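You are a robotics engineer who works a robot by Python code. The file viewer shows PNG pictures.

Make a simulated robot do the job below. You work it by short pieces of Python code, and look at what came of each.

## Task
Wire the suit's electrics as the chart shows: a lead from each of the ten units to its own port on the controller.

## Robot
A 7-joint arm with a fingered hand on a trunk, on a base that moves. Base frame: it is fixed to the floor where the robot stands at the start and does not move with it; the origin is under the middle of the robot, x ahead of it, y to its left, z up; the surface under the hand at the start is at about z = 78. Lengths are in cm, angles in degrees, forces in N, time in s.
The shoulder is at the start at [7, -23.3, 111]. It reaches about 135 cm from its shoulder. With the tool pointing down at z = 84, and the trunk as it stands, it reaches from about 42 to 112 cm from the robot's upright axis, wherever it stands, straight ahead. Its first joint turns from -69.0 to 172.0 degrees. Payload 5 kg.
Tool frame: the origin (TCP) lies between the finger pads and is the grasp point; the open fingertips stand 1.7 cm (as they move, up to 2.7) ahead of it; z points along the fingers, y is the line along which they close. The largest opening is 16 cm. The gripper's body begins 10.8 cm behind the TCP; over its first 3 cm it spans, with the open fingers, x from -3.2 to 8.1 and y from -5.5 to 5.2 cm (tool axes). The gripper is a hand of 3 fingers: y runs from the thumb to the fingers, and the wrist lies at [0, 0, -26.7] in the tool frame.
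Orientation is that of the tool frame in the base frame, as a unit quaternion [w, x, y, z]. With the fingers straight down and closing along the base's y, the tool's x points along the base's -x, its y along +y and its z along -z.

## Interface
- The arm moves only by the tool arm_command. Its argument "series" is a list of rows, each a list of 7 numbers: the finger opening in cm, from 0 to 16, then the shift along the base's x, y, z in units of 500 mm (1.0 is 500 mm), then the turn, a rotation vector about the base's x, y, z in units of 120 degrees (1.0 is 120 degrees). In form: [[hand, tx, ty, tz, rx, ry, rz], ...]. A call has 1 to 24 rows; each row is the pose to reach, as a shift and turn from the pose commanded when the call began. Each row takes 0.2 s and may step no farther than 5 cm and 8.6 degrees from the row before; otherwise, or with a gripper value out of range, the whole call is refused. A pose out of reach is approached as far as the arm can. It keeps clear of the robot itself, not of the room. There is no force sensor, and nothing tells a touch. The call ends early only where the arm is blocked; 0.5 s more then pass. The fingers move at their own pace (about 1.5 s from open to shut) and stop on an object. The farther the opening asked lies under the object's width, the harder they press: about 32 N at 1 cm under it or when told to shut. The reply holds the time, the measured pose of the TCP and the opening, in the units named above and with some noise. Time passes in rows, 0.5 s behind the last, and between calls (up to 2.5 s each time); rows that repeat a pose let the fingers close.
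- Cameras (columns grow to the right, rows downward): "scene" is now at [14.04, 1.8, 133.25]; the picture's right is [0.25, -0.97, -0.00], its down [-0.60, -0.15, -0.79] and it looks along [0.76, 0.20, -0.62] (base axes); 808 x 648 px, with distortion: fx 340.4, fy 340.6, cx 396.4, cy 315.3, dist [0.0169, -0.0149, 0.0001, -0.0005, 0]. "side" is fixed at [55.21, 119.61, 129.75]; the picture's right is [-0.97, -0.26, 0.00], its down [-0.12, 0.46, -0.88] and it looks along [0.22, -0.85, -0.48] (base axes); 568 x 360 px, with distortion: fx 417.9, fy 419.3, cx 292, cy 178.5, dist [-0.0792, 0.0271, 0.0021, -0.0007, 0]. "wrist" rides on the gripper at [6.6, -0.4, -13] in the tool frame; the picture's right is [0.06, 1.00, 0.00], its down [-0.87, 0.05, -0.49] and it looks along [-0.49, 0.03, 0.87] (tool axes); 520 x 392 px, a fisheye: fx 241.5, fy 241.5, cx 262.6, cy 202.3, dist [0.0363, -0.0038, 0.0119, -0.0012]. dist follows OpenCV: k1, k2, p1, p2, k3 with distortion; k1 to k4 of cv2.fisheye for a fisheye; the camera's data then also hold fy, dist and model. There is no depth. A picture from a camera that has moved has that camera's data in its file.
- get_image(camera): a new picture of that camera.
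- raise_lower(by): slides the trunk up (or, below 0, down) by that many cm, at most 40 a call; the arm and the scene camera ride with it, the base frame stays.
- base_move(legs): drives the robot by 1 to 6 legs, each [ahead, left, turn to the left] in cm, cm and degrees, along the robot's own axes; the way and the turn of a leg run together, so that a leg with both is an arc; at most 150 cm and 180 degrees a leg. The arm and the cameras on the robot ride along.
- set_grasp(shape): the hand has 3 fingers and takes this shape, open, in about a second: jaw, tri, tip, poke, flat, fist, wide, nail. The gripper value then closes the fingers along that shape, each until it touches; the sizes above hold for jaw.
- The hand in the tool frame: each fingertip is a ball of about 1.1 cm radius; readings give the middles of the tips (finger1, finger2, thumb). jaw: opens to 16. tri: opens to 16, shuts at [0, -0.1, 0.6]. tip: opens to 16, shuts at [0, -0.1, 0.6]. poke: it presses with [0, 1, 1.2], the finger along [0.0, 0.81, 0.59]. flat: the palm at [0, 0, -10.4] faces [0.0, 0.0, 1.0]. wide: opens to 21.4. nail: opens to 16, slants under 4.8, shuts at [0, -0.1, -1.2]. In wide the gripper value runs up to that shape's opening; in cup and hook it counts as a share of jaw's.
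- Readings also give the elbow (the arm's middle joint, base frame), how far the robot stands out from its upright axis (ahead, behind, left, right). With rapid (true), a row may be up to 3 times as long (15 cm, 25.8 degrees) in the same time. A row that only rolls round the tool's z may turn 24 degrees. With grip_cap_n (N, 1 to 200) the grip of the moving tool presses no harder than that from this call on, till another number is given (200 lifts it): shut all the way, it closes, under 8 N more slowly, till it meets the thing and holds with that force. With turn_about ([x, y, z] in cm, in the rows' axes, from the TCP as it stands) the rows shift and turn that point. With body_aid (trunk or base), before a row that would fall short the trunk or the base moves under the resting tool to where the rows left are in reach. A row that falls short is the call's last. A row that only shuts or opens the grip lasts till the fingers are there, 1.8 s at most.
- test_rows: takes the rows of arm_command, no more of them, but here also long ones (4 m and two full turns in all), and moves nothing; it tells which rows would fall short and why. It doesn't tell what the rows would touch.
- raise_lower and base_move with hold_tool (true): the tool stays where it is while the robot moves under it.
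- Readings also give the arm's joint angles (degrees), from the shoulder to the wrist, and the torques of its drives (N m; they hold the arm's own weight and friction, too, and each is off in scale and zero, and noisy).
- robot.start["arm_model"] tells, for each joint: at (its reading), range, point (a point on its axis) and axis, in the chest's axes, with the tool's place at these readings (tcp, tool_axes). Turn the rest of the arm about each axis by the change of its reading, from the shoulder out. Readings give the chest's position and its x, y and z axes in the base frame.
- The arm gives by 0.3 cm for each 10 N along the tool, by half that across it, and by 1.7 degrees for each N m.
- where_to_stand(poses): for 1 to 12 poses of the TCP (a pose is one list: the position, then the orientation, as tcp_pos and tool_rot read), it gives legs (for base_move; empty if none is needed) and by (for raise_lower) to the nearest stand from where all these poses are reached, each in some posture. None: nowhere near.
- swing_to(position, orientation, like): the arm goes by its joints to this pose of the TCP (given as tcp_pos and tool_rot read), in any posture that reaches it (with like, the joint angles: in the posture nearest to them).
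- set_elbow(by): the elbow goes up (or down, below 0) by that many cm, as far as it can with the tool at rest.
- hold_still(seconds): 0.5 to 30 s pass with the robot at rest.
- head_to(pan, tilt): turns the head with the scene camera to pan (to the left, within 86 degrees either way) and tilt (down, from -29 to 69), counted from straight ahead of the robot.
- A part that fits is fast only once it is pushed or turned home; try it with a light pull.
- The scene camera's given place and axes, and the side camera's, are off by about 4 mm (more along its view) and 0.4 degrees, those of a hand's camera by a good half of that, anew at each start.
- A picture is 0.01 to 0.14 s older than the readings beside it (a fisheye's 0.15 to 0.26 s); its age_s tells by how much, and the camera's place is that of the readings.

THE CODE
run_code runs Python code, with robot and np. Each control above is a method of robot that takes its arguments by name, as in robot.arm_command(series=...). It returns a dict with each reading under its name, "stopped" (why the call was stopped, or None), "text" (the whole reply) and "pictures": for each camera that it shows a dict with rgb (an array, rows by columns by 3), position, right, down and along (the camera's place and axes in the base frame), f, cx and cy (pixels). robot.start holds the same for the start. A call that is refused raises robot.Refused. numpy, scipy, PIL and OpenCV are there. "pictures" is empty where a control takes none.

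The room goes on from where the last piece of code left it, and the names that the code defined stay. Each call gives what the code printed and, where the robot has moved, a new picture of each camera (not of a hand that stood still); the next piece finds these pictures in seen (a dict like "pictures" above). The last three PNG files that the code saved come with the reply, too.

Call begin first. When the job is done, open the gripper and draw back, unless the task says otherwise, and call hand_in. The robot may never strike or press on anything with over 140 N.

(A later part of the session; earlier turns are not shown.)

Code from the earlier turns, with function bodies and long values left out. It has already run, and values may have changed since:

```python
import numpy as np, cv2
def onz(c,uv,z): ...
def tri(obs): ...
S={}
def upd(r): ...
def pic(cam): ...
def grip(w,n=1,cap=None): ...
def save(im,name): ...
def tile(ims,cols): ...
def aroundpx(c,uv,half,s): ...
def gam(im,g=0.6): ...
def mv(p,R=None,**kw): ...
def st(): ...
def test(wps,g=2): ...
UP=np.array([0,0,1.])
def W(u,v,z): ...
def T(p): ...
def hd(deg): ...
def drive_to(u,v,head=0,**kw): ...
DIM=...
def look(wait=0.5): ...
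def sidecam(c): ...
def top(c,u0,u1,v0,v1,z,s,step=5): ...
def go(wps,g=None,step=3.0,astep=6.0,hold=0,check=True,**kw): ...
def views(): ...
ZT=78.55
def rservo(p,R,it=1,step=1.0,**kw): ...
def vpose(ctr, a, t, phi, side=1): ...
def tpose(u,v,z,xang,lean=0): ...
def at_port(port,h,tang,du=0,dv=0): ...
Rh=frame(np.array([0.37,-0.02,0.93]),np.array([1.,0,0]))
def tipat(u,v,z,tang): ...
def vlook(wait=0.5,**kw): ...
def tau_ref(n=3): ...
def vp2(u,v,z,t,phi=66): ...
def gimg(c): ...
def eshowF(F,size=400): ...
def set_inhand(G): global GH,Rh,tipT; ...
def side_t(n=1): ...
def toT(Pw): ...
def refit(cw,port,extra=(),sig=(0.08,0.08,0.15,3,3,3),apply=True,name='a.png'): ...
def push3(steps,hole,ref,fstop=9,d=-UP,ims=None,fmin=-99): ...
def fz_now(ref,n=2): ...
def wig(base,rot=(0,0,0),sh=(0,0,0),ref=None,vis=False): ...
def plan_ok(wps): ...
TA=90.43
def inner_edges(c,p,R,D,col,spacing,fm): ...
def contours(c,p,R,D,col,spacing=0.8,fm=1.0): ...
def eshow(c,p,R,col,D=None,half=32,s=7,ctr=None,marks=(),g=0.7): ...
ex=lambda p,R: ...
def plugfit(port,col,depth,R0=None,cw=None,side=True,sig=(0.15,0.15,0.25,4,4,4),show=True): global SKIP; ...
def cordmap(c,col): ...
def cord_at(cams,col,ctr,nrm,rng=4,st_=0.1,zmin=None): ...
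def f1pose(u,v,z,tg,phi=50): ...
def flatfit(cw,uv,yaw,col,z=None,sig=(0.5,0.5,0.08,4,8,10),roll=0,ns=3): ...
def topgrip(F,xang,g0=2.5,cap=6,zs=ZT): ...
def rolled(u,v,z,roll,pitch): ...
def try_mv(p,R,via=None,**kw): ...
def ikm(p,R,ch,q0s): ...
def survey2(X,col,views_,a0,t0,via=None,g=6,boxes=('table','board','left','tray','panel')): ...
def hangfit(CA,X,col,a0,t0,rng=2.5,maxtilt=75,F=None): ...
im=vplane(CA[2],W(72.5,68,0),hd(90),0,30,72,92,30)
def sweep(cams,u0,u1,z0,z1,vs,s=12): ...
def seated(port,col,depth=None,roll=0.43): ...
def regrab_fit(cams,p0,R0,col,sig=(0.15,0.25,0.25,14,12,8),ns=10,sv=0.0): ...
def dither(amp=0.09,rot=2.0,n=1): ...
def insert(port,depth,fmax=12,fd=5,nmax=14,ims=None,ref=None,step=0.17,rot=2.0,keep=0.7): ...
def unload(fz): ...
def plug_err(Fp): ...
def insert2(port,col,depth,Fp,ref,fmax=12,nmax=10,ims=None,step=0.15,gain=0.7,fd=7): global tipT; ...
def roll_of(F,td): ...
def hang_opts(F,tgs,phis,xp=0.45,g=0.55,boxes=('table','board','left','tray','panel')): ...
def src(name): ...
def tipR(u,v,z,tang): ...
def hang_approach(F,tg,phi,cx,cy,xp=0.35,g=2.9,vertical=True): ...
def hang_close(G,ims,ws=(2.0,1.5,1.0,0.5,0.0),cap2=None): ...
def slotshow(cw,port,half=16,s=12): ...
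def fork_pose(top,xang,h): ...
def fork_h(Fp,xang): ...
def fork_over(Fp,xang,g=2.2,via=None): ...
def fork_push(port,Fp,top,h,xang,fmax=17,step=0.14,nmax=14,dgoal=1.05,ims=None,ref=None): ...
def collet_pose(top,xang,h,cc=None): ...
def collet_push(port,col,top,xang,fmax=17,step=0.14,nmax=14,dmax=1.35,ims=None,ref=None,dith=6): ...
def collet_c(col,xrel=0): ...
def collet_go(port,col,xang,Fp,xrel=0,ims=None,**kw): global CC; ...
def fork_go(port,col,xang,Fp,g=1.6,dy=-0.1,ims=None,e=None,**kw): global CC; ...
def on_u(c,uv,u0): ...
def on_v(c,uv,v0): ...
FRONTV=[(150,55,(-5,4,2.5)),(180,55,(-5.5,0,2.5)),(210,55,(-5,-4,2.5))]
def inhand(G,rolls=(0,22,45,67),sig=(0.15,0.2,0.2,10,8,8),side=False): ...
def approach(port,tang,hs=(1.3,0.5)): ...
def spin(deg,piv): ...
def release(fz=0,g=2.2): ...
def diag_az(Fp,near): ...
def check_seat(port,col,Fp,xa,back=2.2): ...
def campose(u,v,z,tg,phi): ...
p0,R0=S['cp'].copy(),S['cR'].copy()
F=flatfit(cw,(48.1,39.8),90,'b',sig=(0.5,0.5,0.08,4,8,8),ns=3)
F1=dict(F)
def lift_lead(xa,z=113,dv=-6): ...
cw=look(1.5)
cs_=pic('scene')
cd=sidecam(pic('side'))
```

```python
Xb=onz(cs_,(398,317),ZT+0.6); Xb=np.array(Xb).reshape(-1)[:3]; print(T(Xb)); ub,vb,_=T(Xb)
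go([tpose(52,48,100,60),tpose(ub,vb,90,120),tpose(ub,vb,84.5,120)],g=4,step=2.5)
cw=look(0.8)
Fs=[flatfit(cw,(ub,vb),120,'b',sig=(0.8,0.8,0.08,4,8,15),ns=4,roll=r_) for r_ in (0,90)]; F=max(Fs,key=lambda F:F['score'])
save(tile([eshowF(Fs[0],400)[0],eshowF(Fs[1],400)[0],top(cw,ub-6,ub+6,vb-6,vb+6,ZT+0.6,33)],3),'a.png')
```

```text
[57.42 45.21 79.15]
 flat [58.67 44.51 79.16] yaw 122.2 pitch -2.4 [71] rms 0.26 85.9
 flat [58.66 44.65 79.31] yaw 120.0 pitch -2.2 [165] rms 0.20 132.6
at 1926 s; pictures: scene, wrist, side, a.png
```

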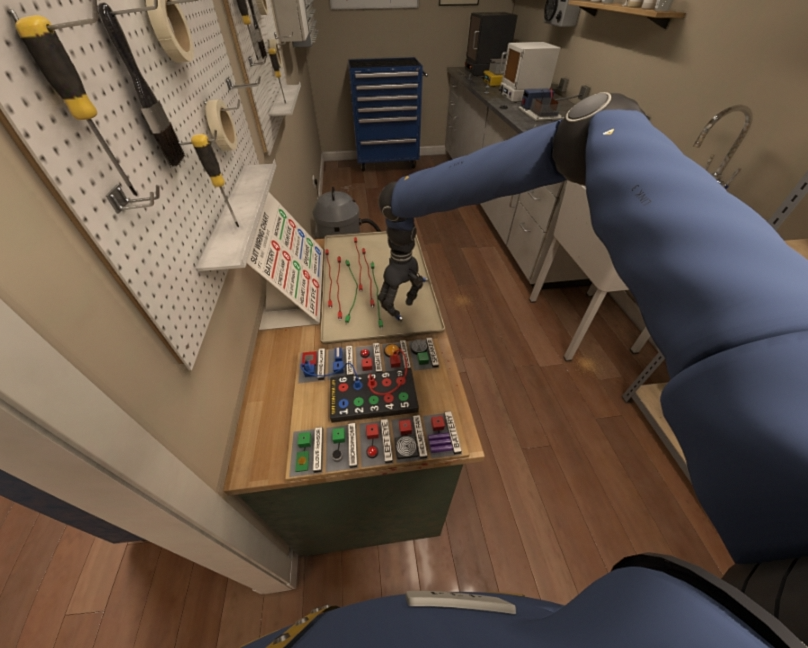

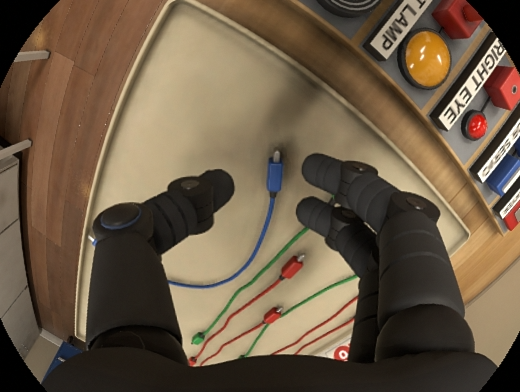

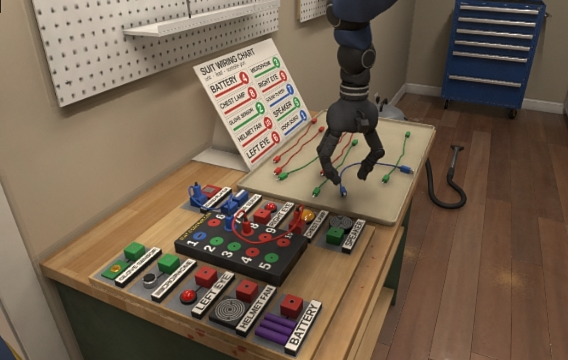

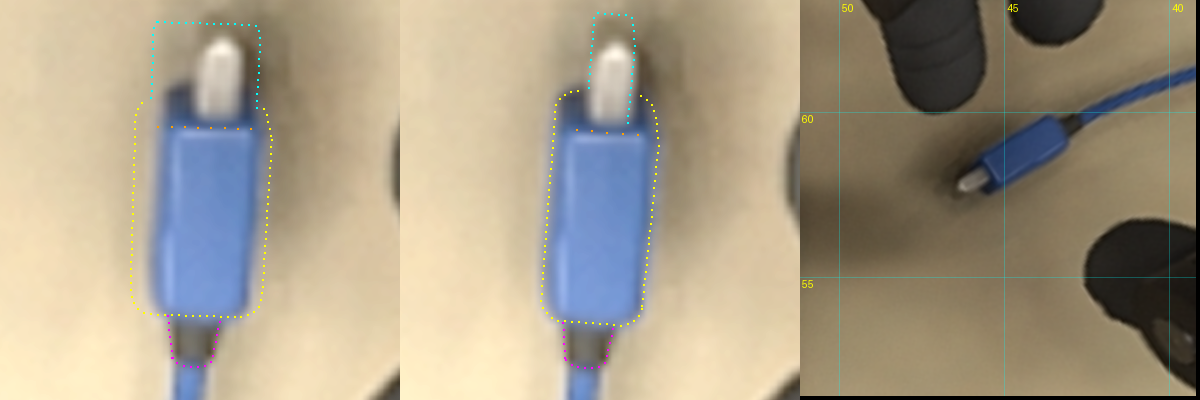

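```python
def topgrip2(F,xang,g0=2.3,cap=6,zs=ZT,w=None,ftouch=2.2):
    u,v,_=T(F['p']); cw=rservo(*tpose(u,v,zs+2.15,xang),g=g0); ref=tau_ref(2); t0=S['tips'].copy(); n=0
    for k in range(7):
        mv(S['cp']-UP*0.13); f=fz_now(ref,1); cw=look(); ch=np.abs(S['tips']-t0).max()>1e-6; n+=ch
        if f>ftouch or n>=2: break
    w=DIM[F['col']]['w'] if w is None else w
    grip(w+0.3,1,cap=cap); grip(w-0.1); grip(0.3,2); cw=look(); t1=S['tips'][:,1].copy(); z=S['mp'][2]
    mv(S['cp']+UP*2.4,step=0.8); cw=look(); print(' topgrip k',k,'f %.1f z %.2f'%(f,z),t1,S['tips'][:,1]); return cw
def held(lo=2.6):
    t=np.array(S['r']['fingertips']); return (t[0,1]+t[1,1])/2-t[2,1]>lo
cw=topgrip2(F,F['yaw'],g0=2.2,w=1.2); ims=[gam(aroundpx(cw,(271,185),40,5),0.7)]
u,v,_=T(S['cp']); xa=F['yaw']
for wp in [tpose(u-1,v-3,89,xa),tpose(u-3,v-7,100,xa-15),tpose(u-4,v-8,113,xa-40)]:
    go([wp],step=2.0); cw=look(); print(S['tips'][:,1]); ims.append(gam(aroundpx(cw,(271,185),40,5),0.7))
    if not held(): break
save(tile(ims,4),'a.png')
```

```text
topgrip k 4 f 5.5 z 80.11 [ 1.65  1.58 -1.42] [ 1.68  1.58 -1.42]
[ 1.68  1.55 -1.58]
[ 1.68  1.55 -1.54]
[ 1.68  1.55 -1.54]
at 1949 s; pictures: scene, wrist, side, a.png
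```

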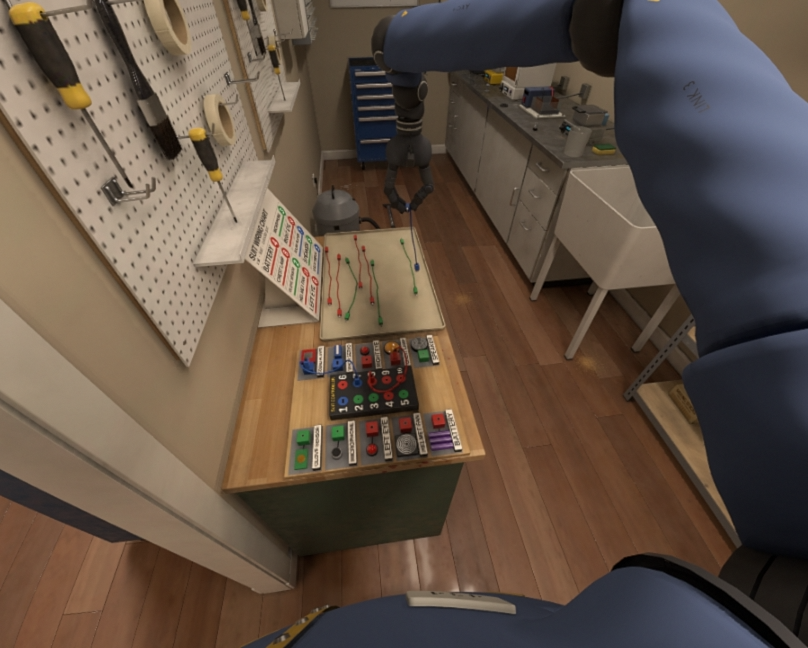

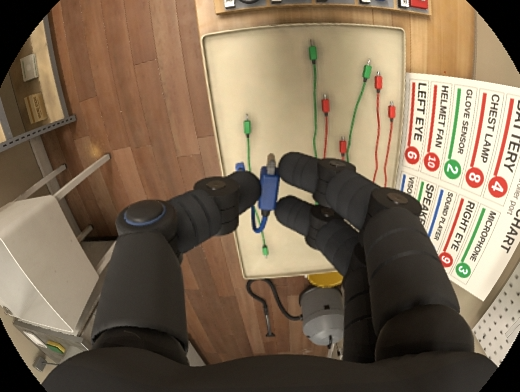

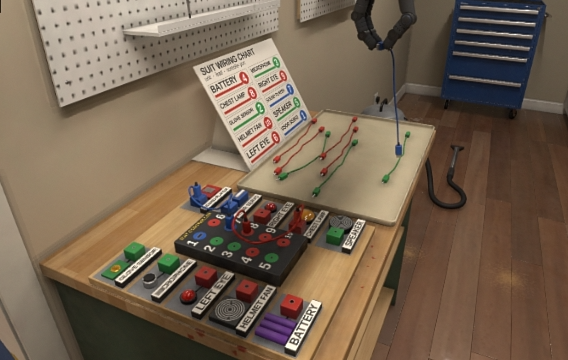

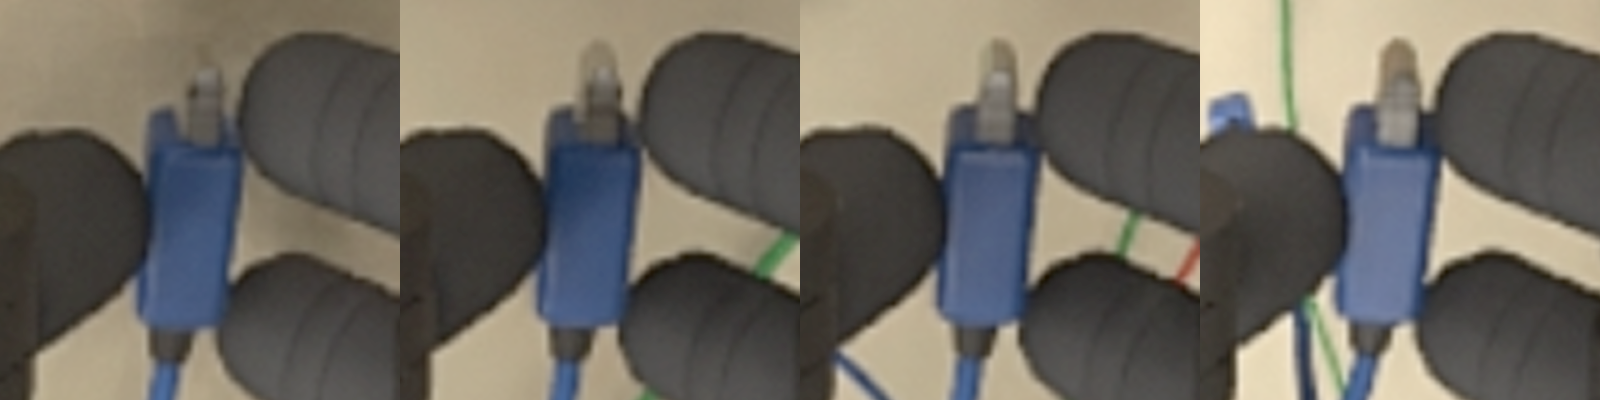

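```python
cw,cs_,cd=views()
XL,e=tri([(cs_,(417,266.5)),(cd,(399,150))]); offT=S['mR'].T@(XL-S['mp']); print(T(XL),e,offT)
R0_=tpose(0,0,0,0)[1]; d=T(R0_@offT); print(d)
u0=41.3-d[0]; v0=54.6-d[1]*0.5; z0=74.0-d[2]; print(u0,v0,z0)
go([tpose(50,46,113,40),tpose(u0,v0,112,0)],step=1.8,astep=4); cw=look(1.5); print(S['tips'][:,1])
assert held()
go([tpose(u0,v0,z0,0)],step=1.5); cw,cs_,cd=views(); print(S['tips'][:,1])
save(tile([cs_['rgb'][220:420,360:560].repeat(3,0).repeat(3,1),cd['rgb'][100:300,310:510].repeat(3,0).repeat(3,1)],2),'a.png')
```

```text
[49.44 28.68 85.06] [0.16391650667623464, 0.227079394429641] [-8.71 -3.74 27.8 ]
[ -8.71   3.74 -27.8 ]
50.01237220009777 52.729325026017 101.79522156258008
[ 1.68  1.52 -1.54]
[ 1.68  1.52 -1.54]
at 1961 s; pictures: scene, wrist, side, a.png
```

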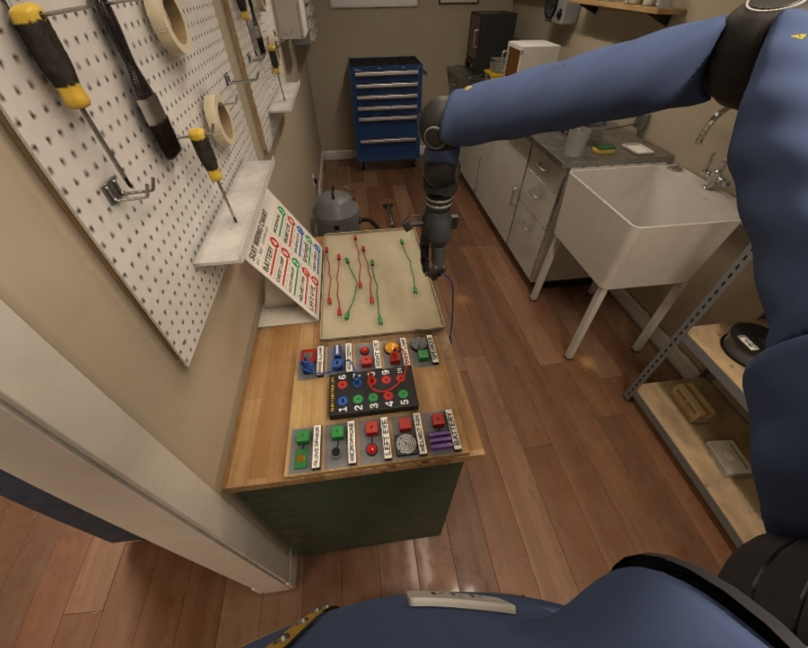

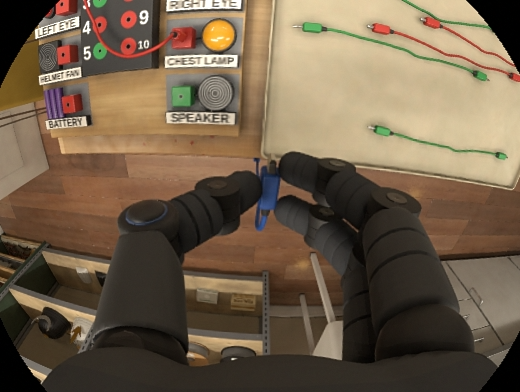

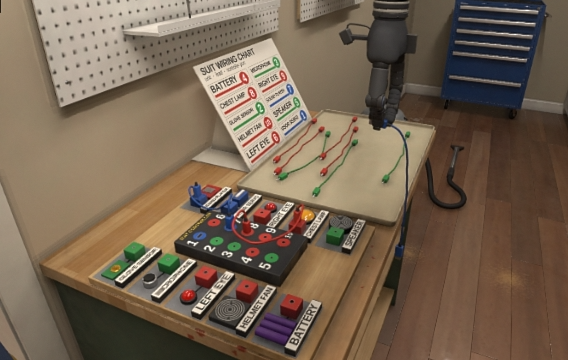

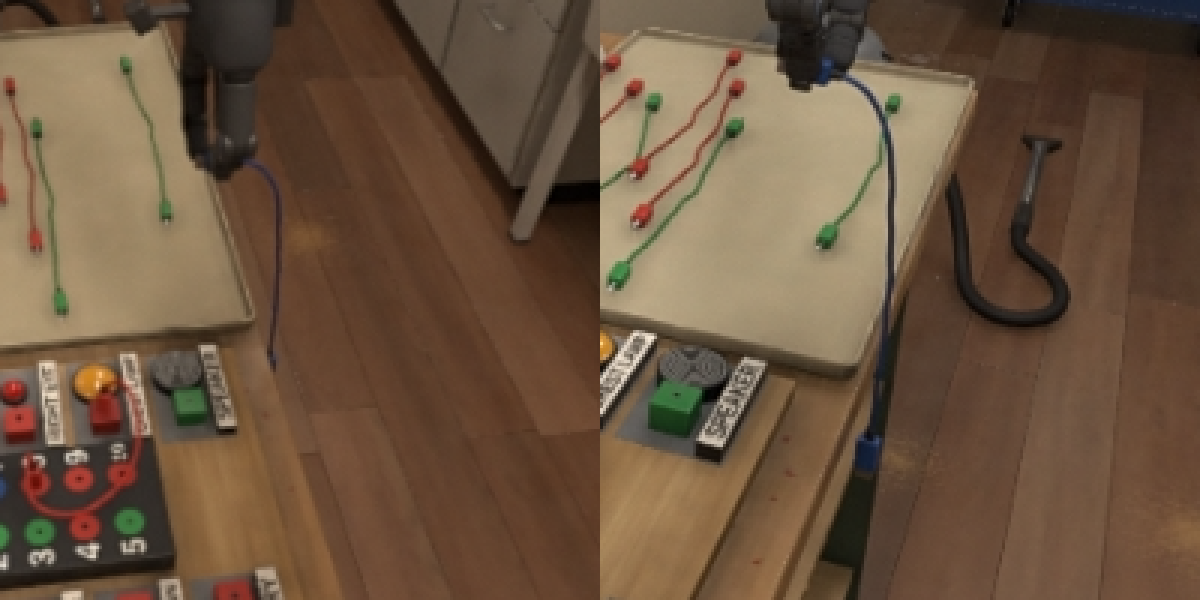

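```python
XL,e=tri([(cs_,(451,342)),(cd,(399.5,251))]); print(T(XL),e)
dv=float(np.clip(54.7-T(XL)[1],-2,2)); u1,v1,z1=T(S['cp'])
def drape(u1,v1,z1,xa=0,uend=69.5,zend=81.8):
    go([tpose(u1+1,v1,z1,xa),tpose(u1+4,(v1+54.7)/2,z1-1.0,xa),tpose(max(58,u1+7),54.7,97,xa),tpose(62.5,54.7,92.5,xa),tpose(66.3,54.7,87,xa),tpose(uend,54.65,zend+0.8,xa)],step=1.3)
    cw=rservo(*tpose(uend,54.65,zend,xa),it=1); return cw
cw=drape(u1,v1+dv,z1); print(S['tips'][:,1]); cs_=pic('scene'); cd=sidecam(pic('side'))
save(tile([cs_['rgb'][260:420,330:490].repeat(4,0).repeat(4,1),cd['rgb'][150:310,260:420].repeat(4,0).repeat(4,1)],2),'a.png')
```

```text
[42.68 55.04 74.27] [0.03751150226325799, 0.05739241230883597]
[ 1.65  1.51 -1.49]
at 1969 s; pictures: scene, wrist, side, a.png
```

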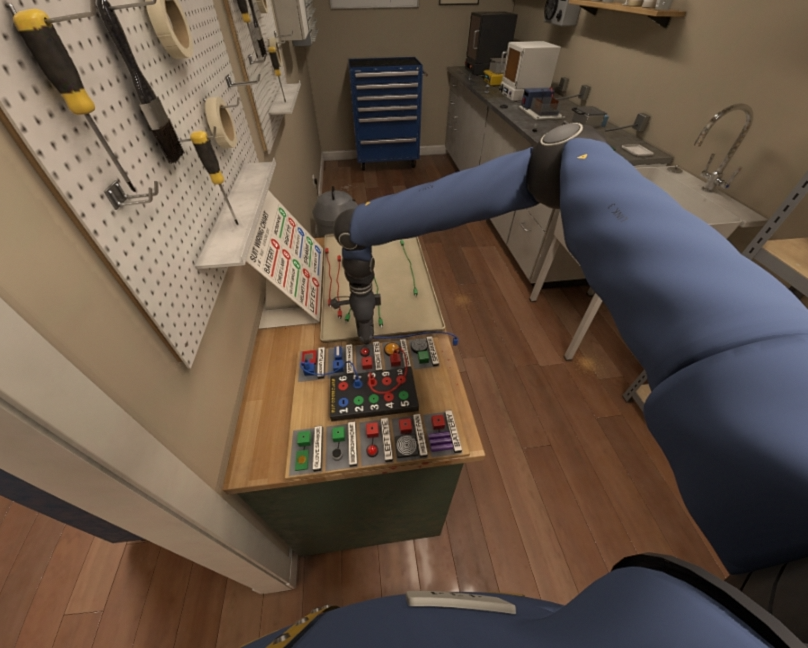

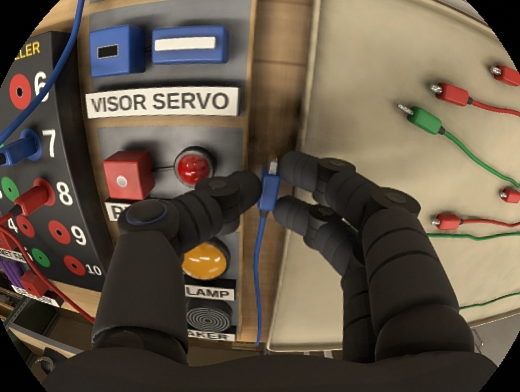

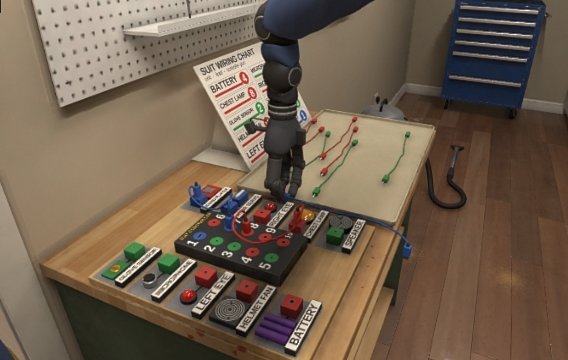

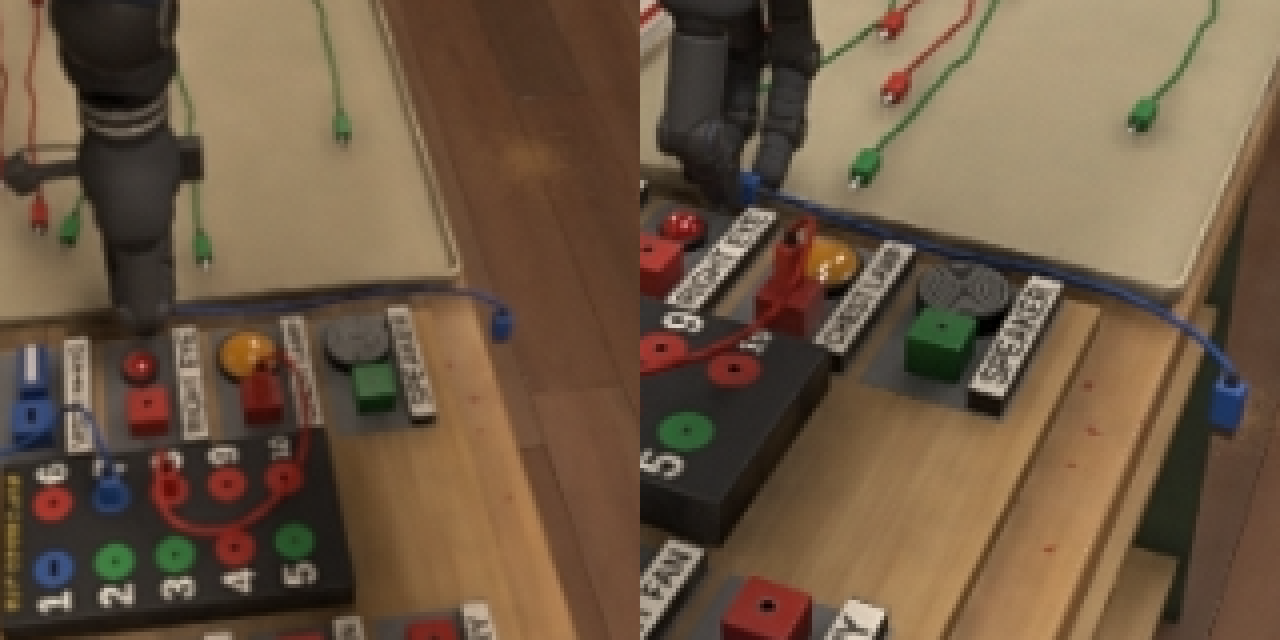

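```python
def lane_release_survey(col,X0=None):
    grip(1.7,1,cap=5); grip(2.1,2); cw=look(0.8); im=gam(aroundpx(cw,(271,185),50,4),0.7)
    go([(S['cp']+UP*6,None),tpose(58,56,98,45),tpose(44,58,96,110),tpose(33,58,90,160),vp2(33,56,79,180,55)],step=2.5,g=3)
    cw,cs_,cd=views(); return im,cw,cs_,cd
im,cw,cs_,cd=lane_release_survey('b')
save(tile([im,cw['rgb']],2),'a.png')
```

```text
Traceback (most recent call last):
  File "code236", line 5, in <module>
    im,cw,cs_,cd=lane_release_survey('b')
                 ~~~~~~~~~~~~~~~~~~~^^^^^
  File "code236", line 3, in lane_release_survey
    go([(S['cp']+UP*6,None),tpose(58,56,98,45),tpose(44,58,96,110),tpose(33,58,90,160),vp2(33,56,79,180,55)],step=2.5,g=3)
    ~~^^^^^^^^^^^^^^^^^^^^^^^^^^^^^^^^^^^^^^^^^^^^^^^^^^^^^^^^^^^^^^^^^^^^^^^^^^^^^^^^^^^^^^^^^^^^^^^^^^^^^^^^^^^^^^^^^^^^
RuntimeError: unreachable: would fall short: row 5 (row 5: joint 5, 7 at its end (1 is at the shoulder); short by 3.3 cm and 105.0 degrees; another posture of the arm reaches the last pose; with body_aid the robot looks for a place from which the rows are in reach)
fingertips at the last pose, as now bent (base frame): [[40.9, 51.8, 78.0], [43.4, 51.4, 79
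at 1972 s; pictures: scene, wrist, side
```

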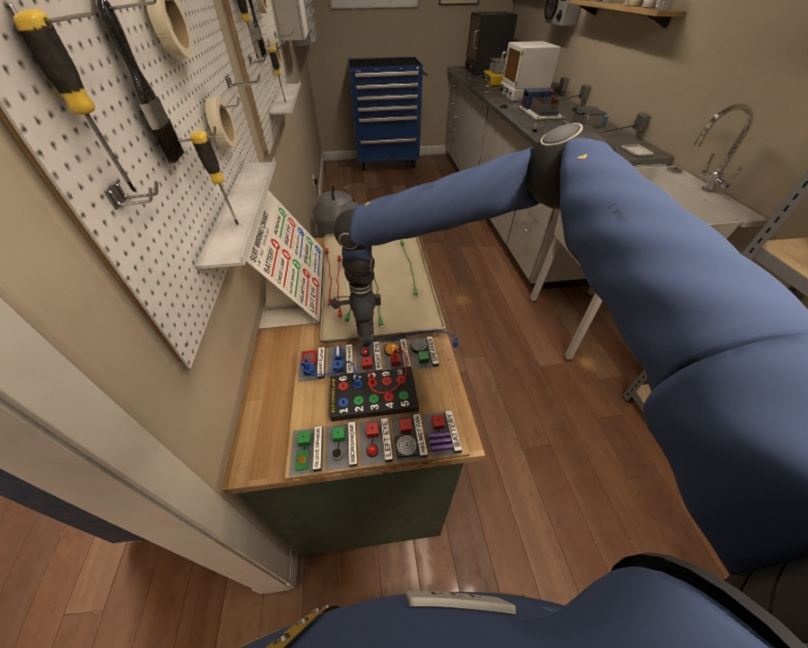

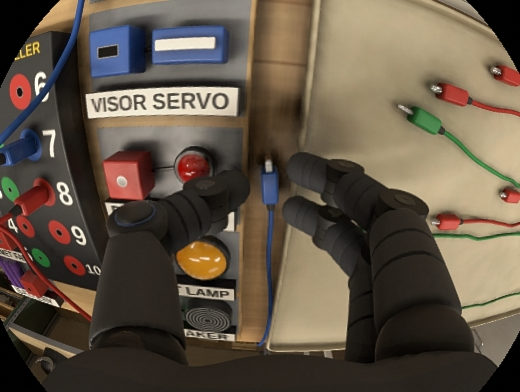

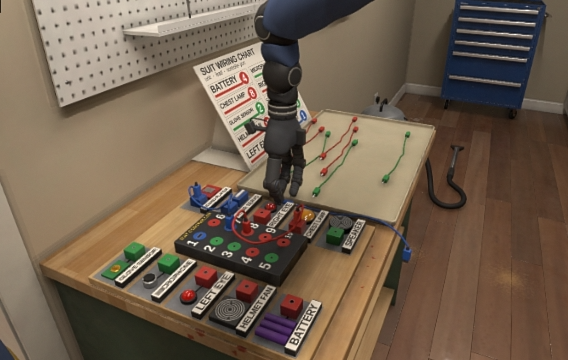

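```python
def gos(wps,**kw):
    for wp in wps: go([wp],**kw)
def blobs(c,col,box=None,minA=25):
    im=c['rgb'].astype(np.float32); r,g_,b=im[...,0],im[...,1],im[...,2]
    m={'r':(r>1.9*g_)&(r>1.9*b)&(r>45),'g':(g_>1.45*r)&(g_>1.3*b)&(g_>30),'b':(b>1.45*r)&(b>1.2*g_)&(b>30)}[col].astype(np.uint8)
    dt=cv2.distanceTransform(m,cv2.DIST_L2,3)
    if box: mk=np.zeros_like(dt); mk[box[1]:box[3],box[0]:box[2]]=1; dt=dt*mk
    y,x=np.unravel_index(np.argmax(cv2.GaussianBlur(dt,(0,0),2)),dt.shape); return (float(x),float(y)),float(dt[y,x])
def front_survey(col,v=54.7,u=41.5,z=74):
    mv(*vpose(W(u-6,v,z+2.5),-UP,hd(180),55),g=7); cw=look(1.0)
    px,r_=blobs(cw,col,(215,110,320,235)); X=on_u(cw,px,u); print(px,r_,T(X))
    F=survey2(X,col,FRONTV,-UP,hd(180),g=7); return F
gos([(S['cp']+UP*6,S['cR']),tpose(58,56,98,45),tpose(44,58,96,110),tpose(33,58,90,165)],step=2.5,g=3)
F=front_survey('b')
hang_opts(F,[135,150,165,180,195,210,225],[55,62,68])
```

```text
(261.0, 190.0) 7.639999866485596 [41.5  54.25 73.3 ]
 plug [40.86 54.15 73.51] a [ 0. -0. -1.] w [-0.98  0.2  -0.  ] [152, 152, 175] rms 0.25 sd [0.06 0.04 0.04 0.67 0.25 0.43] [388, 319, 313, 309, 309, 259]
135 roll 56 [(55, -0.59, 0.12, 0.32), (62, -0.72, 0.1, 0.36), (68, -0.81, 0.06, 0.4)]
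150 roll 71 [(55, -0.0, 0.18, 0.14), (62, -0.18, 0.12, 0.17), (68, -0.33, 0.08, 0.2)]
165 roll 86 [(55, 0.57, 0.06, 0.04), (62, 0.56, 0.04, 0.07), (68, 0.51, 0.02, 0.1)]
180 roll -79 [(55, 1.27, -0.16, 0.08), (62, 1.15, -0.1, 0.11), (68, 1.1, -0.08, 0.13)]
195 roll -64 [(55, 1.75, -0.14, 0.22), (62, 1.62, -0.1, 0.29), (68, 1.54, -0.06, 0.32)]
210 roll -49 [(55, 1.3, -0.14, 0.37), (62, 1.22, -0.12, 0.42), (68, 1.12, -0.12, 0.46)]
225 roll -34 [(55, 0.29, -0.14, 0.37), (62, 0.06, -0.18, 0.41), (68, -0.2, -0.2, 0.44)]
at 1990 s; pictures: scene, wrist, side, a.png
```

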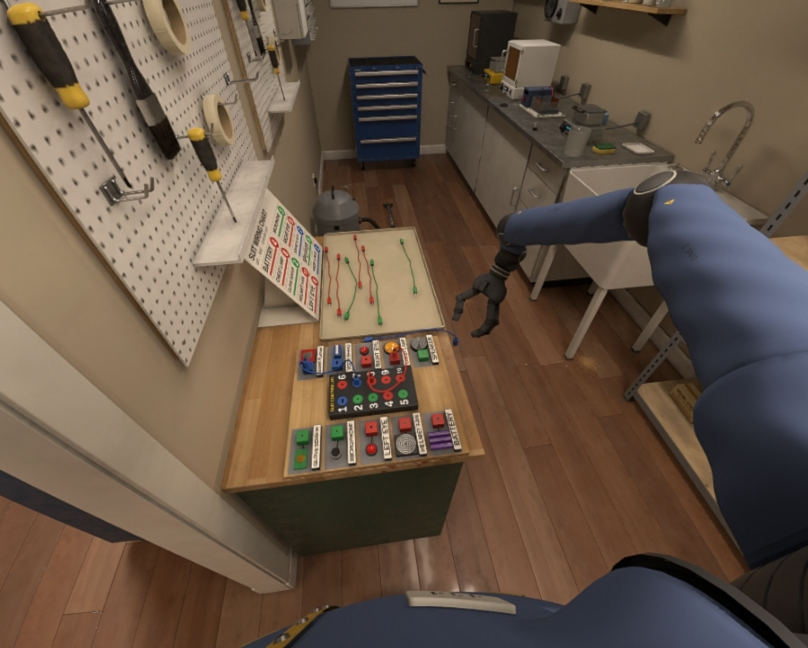

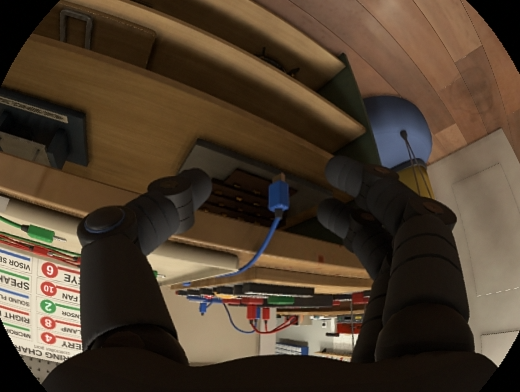

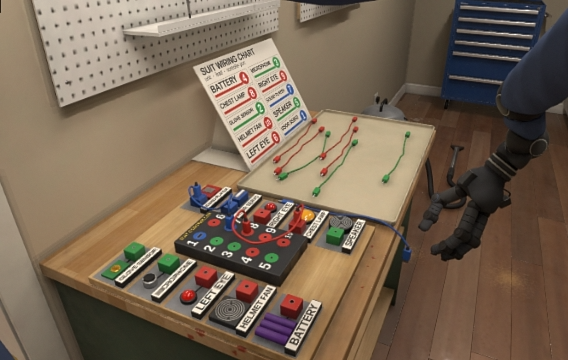

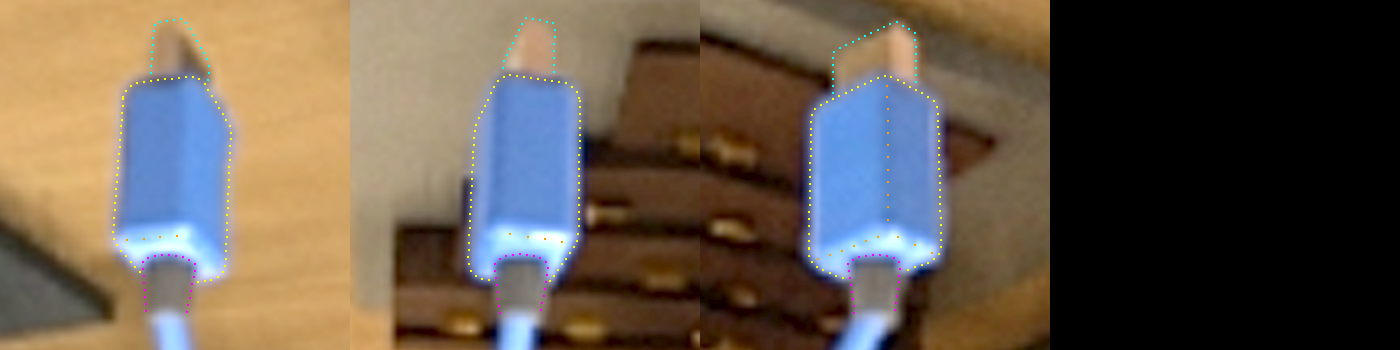

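```python
G,ims=hang_approach(F,170,61,0.02,0.1,xp=0.35,g=2.6)
G=hang_close(G,ims,ws=(1.6,1.1,0.6,0.0),cap2=7)
```

```text
refit [40.81 54.17 73.56] [ 0.01 -0.   -1.  ] [-0.99  0.16 -0.01] [178, 154, 152, 184] 0.24
 in hand [0.12 0.15 0.94] a [ 0.47 -0.01  0.88] w [ 0.88 -0.04 -0.47] [188] rms 0.27 [(np.float64(134.3), 0.0, 0.0), (np.float64(134.3), 0.0, 0.1), (np.float64(134.2), 0.0, 0.0)]
 want [0.19 0.1  0.85]
1.6 [ 1.95  1.91 -2.  ]
1.1 [ 1.6   1.6  -1.73]
0.6 [ 1.27  1.35 -1.51]
0.0 [ 1.08  1.35 -1.32]
[ 0.92  1.19 -1.32]
 in hand [-0.    0.32  0.88] a [0.34 0.02 0.94] w [ 0.83  0.46 -0.31] [105] rms 0.22 [(np.float64(64.4), 0.0, 0.0), (np.float64(63.5), 0.04, 1.1), (np.float64(63.2), 0.03, 1.3), (np.float64(63.0), 0.02, 0.6), (np.float64(62.9), 0.05, 1.1)]
at 2004 s; pictures: scene, wrist, side, a.png
```

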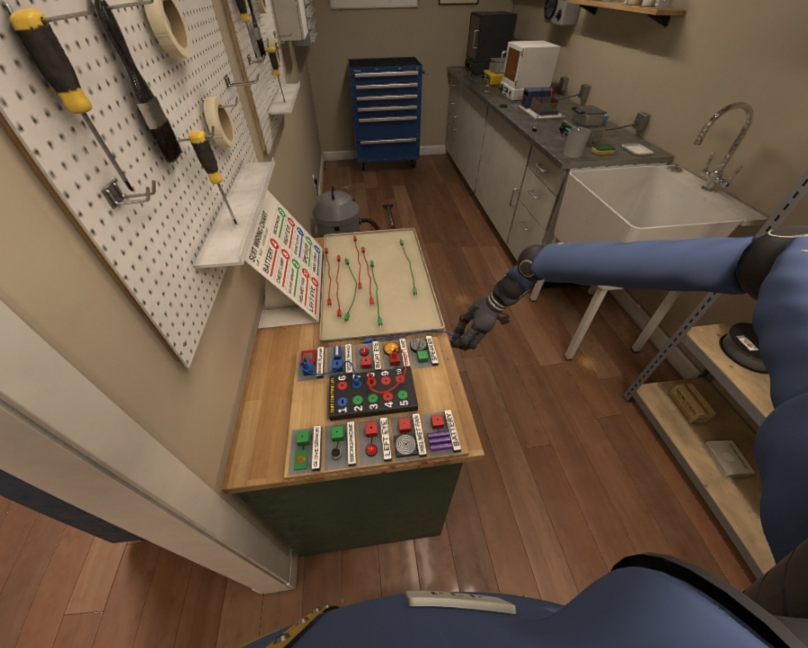

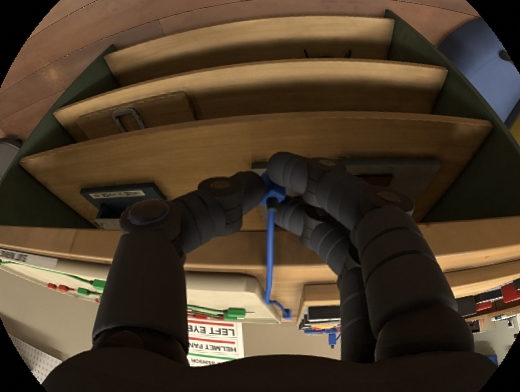

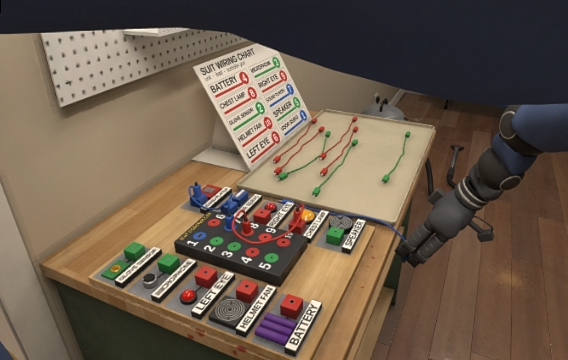

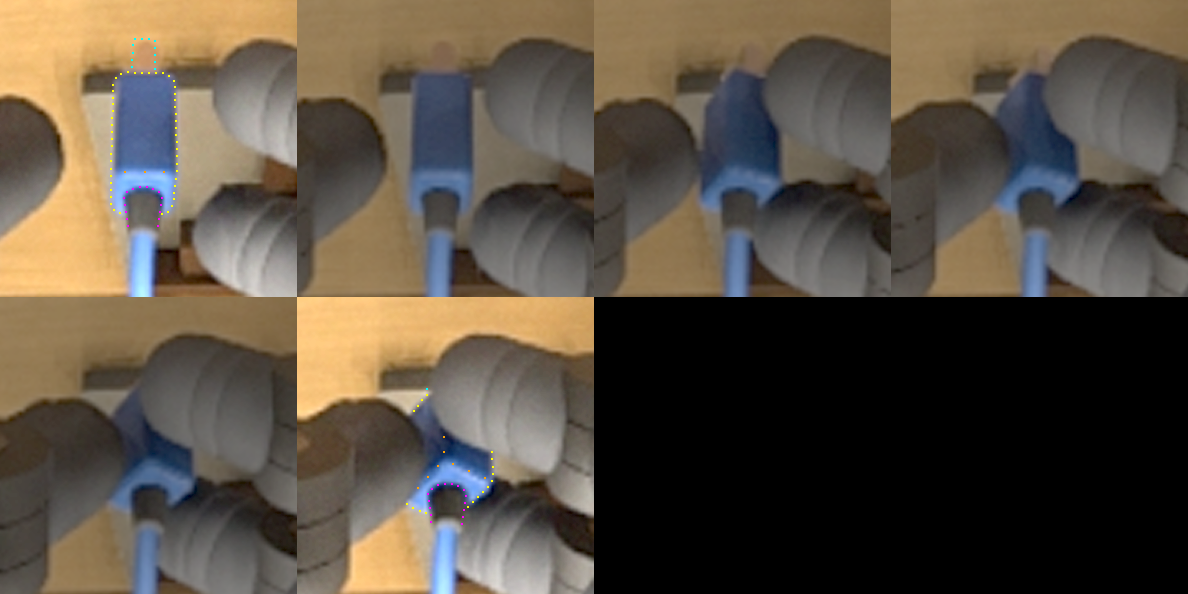

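```python
grip(0,2,cap=9); p0=S['cp'].copy()
go([(p0+hd(180)*0.5+UP*4,None),(p0+UP*12,None)],step=1.8)
G=inhand(G)
def wide_az():
    w_=T(S['cR']@Rh[:,2]); return np.degrees(np.arctan2(w_[1],w_[0]))
a0=wide_az(); print(a0)
gos([tipat(48,54.5,98,a0),tipat(57,54.5,110,a0),tipat(57,56,115,a0)],step=1.8)
cw,cs_,cd=views(); print(S['tips'][:,1]); st()
print(test([tipat(55,75,115,a0-15),tipat(62,94,115,a0-35),tipat(74,98,110,TA),tipat(75,98,92,TA),at_port('p1',0,TA)],0))
```

```text
in hand [0.02 0.36 0.89] a [0.34 0.04 0.94] w [ 0.84  0.43 -0.32] [86] [62, 62, 61] [ 0.76  1.19 -1.17]
 tipT [0.77 0.45 2.97] axis [0.34 0.04 0.94] t [ 0.84  0.43 -0.32]
144.30748087420508
[ 0.76  1.19 -1.17]
t 2014.0 p [ 64.97  45.61 117.96] err [-0.12 -0.01 -0.12] [ 0.14 -0.06  0.25] q [107.4  42.1 -96.5 101.8 -72.4  17.5 -15.9] g 0.43
would fall short: row 2, 3, 4, 5 (row 2: joint 4 at its end (1 is at the shoulder); short by 11.6 cm and 11.0 degrees; another posture of the arm reaches the last pose; with body_aid the robot looks for a place from which the rows are in reach)
fingertips at the last pose, as now bent (base frame): [[88.3, 64.2, 84.6], [89.5, 61.6, 85.4], [86.8, 62.3, 85.2]]
at 2014 s; pictures: scene, wrist, side
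```

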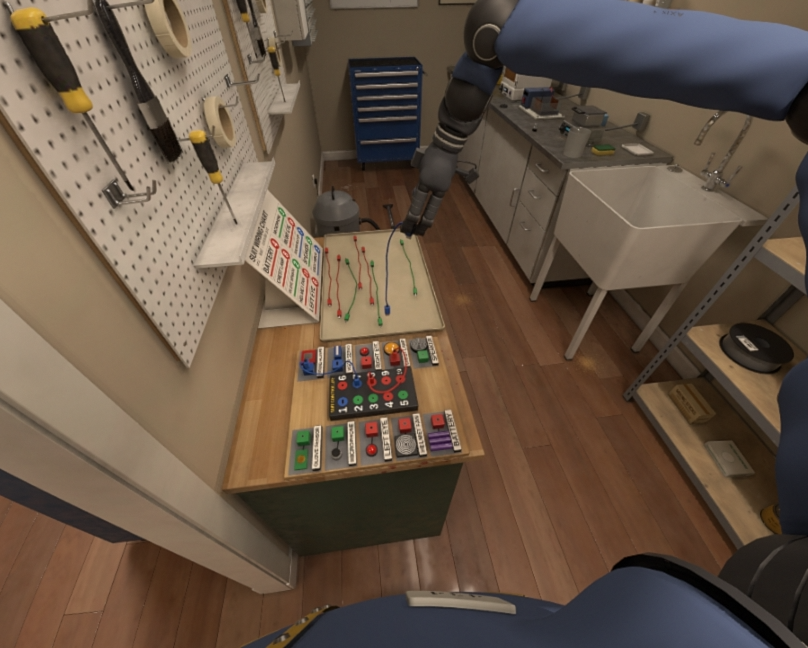

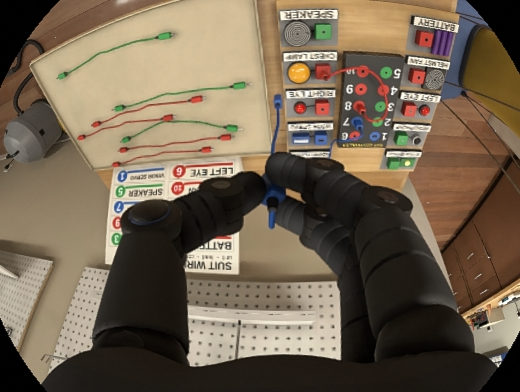

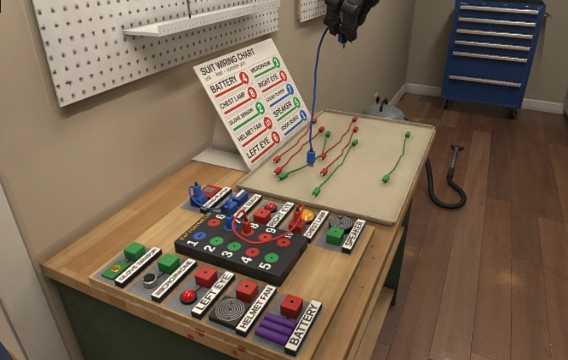

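```python
XL,e=tri([(cs_,(387.5,310)),(cd,(311,157))]); print(T(XL),e); offT=S['mR'].T@(XL-S['mp'])
mv(S['cp']+UP*2)
drive_to(73,153,-90); S['off']=np.zeros(3)
def tail_pose(u,v,z,tang):
    R=tipat(0,0,0,tang)[1]; return W(u,v,z)-R@offT,R
wps=[tail_pose(68,88,94,a0-10),tail_pose(75.5,97.5,88,a0-25),tail_pose(75.5,97.5,71,a0-25)]
print([T(p) for p,R in wps]); print(test(wps,0))
```

```text
[62.69 55.71 92.31] [0.01294018518516903, 0.017597984431205176]
base [ 73.25 153.55   0.  ] -90.1 tcp [ 59.39  72.46 119.8 ]
[array([ 61.94,  89.09, 119.65]), array([ 69.93, 100.12, 113.65]), array([ 69.93, 100.12,  96.65])]
every row is in reach
fingertips at the last pose, as now bent (base frame): [[85.1, 88.7, 95.9], [87.5, 87.0, 96.7], [84.7, 86.3, 96.5]]
at 2018 s; pictures: scene, wrist, side
```

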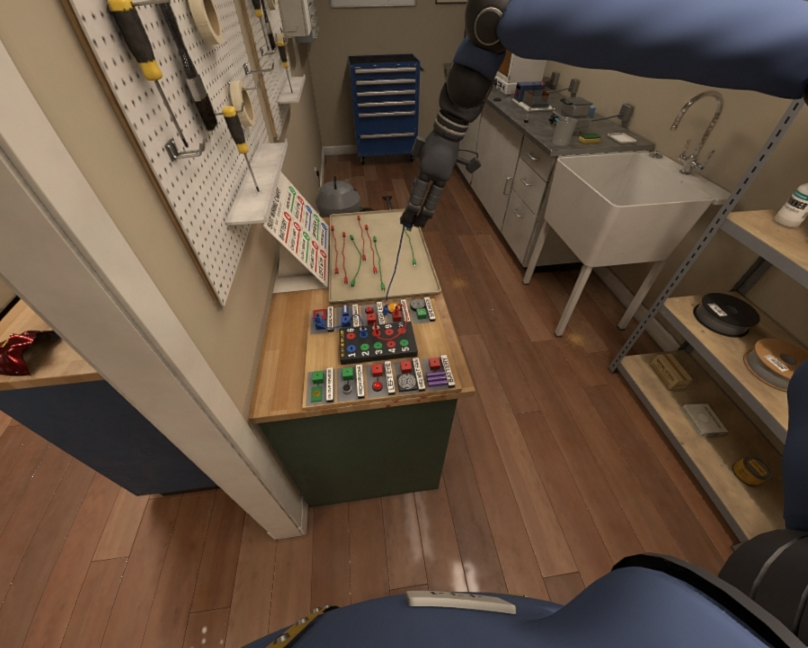

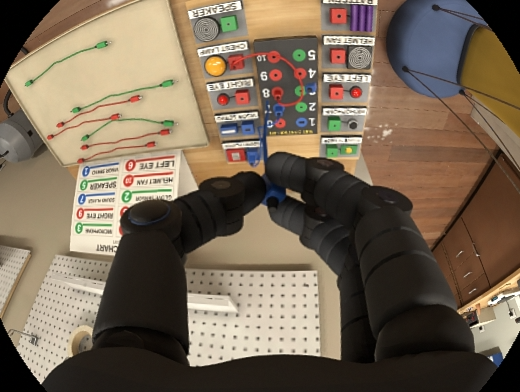

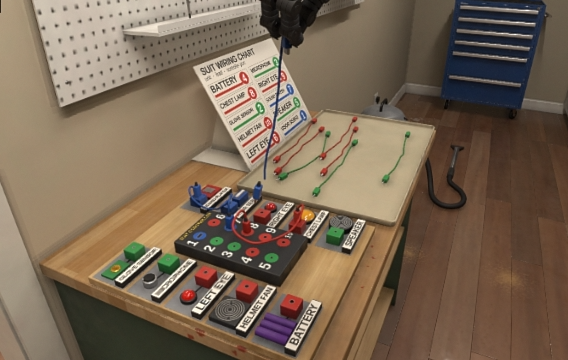

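```python
cw,cs_,cd=views()
save(tile([gam(aroundpx(cs_,(387,300),25,9),0.8),gam(aroundpx(cd,(260,185),25,9),0.8),gam(aroundpx(cw,(268,115),25,9),0.8),gam(aroundpx(cd,(283,35),35,6.4),0.6)],4),'a.png'); print(S['tips'][:,1])
```

```text
[ 0.76  1.19 -1.17]
at 2021 s; pictures: scene, wrist, side, a.png
```

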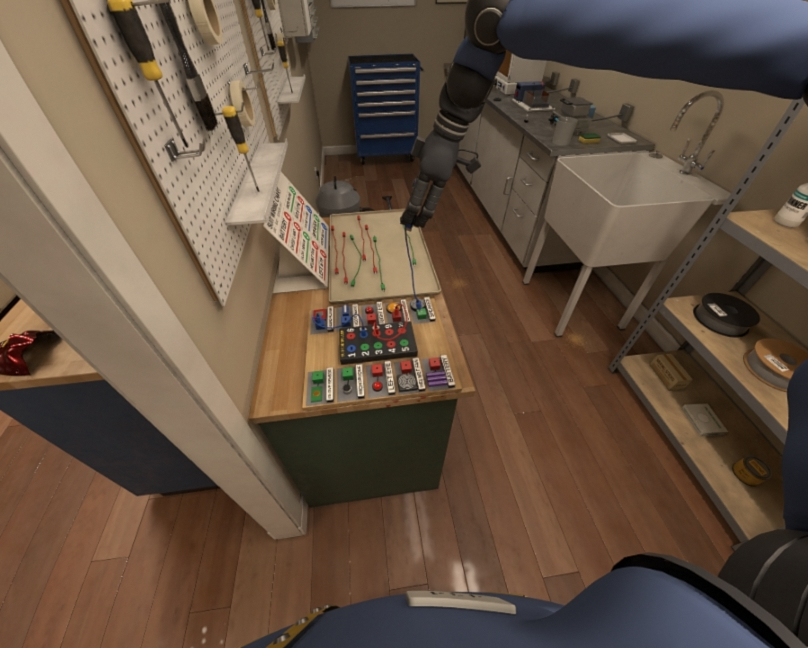

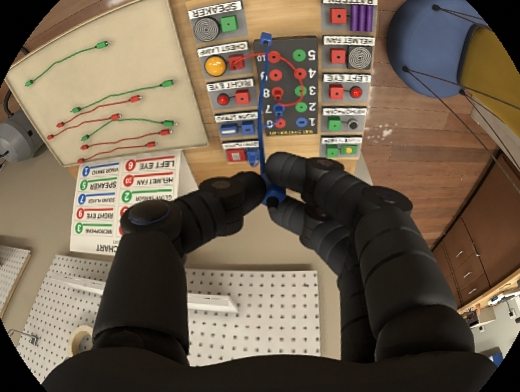

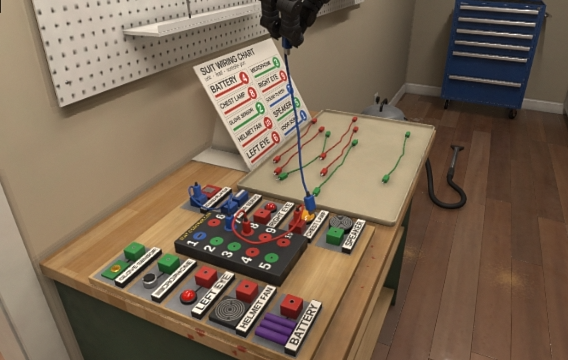

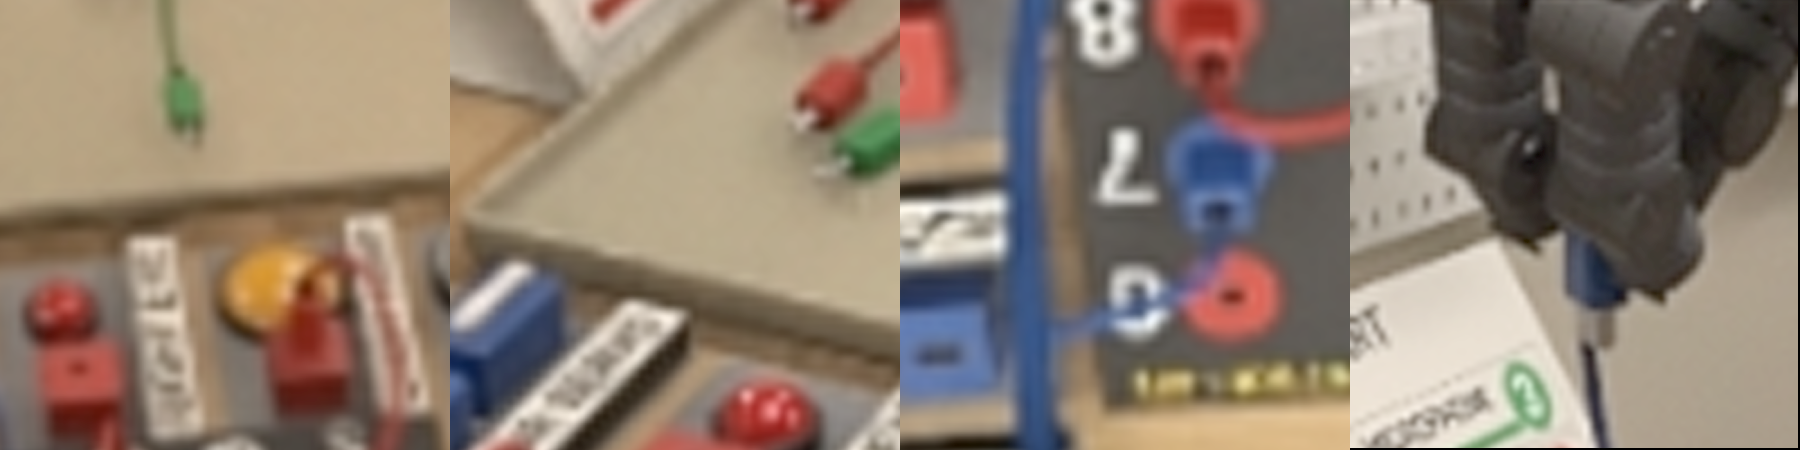

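```python
mv(S['cp']+UP*2); upd(robot.hold_still(seconds=8))
gos([tipat(64,86,119,a0-10),tipat(75,97.5,115,a0-25)],step=1.2,astep=3); upd(robot.hold_still(seconds=6))
gos([tipat(75,97.5,95,a0-30)],step=1.5); upd(robot.hold_still(seconds=2)); print(held(2.0),S['r']['fingertips'])
gos([tipat(75.3,92,92,a0-40),tipat(76,84,88.5,TA),at_port('p1',2.5,TA)],step=1.2,astep=3)
cw=vlook(); G=inhand(G,side=True); G=refit(cw,'p1'); st()
```

```text
True [[1.55, 0.71, 0.46], [-1.5, 1.19, 0.65], [0.0, -1.17, 0.39]]
 in hand [-0.01  0.33  0.83] a [0.29 0.02 0.96] w [ 0.87  0.41 -0.27] [85, 27] [82, 81, 76] [ 0.71  1.19 -1.17]
 tipT [0.62 0.38 2.95] axis [0.29 0.02 0.96] t [ 0.87  0.41 -0.27]
 fit [-0.01  0.31  0.82] [0.28 0.02 0.96] [88, 25] rms 0.26 [0.05 0.02 0.08 1.93 0.75 1.21] [(np.float64(81.7), 0.0, 0.0), (np.float64(81.4), 0.0, 0.0)] dv [-0.   -0.02  0.  ]
 tipT [0.61 0.35 2.95] axis [0.28 0.02 0.96] t [ 0.87  0.42 -0.26]
t 2057.7 p [87.85 63.08 88.38] err [-0.02  0.2   0.3 ] [-0.13 -0.01  0.09] q [  90.6   22.1 -107.5  106.   -64.1  -22.3   54.7] g 0.41
at 2058 s; pictures: scene, wrist, side, a.png
```

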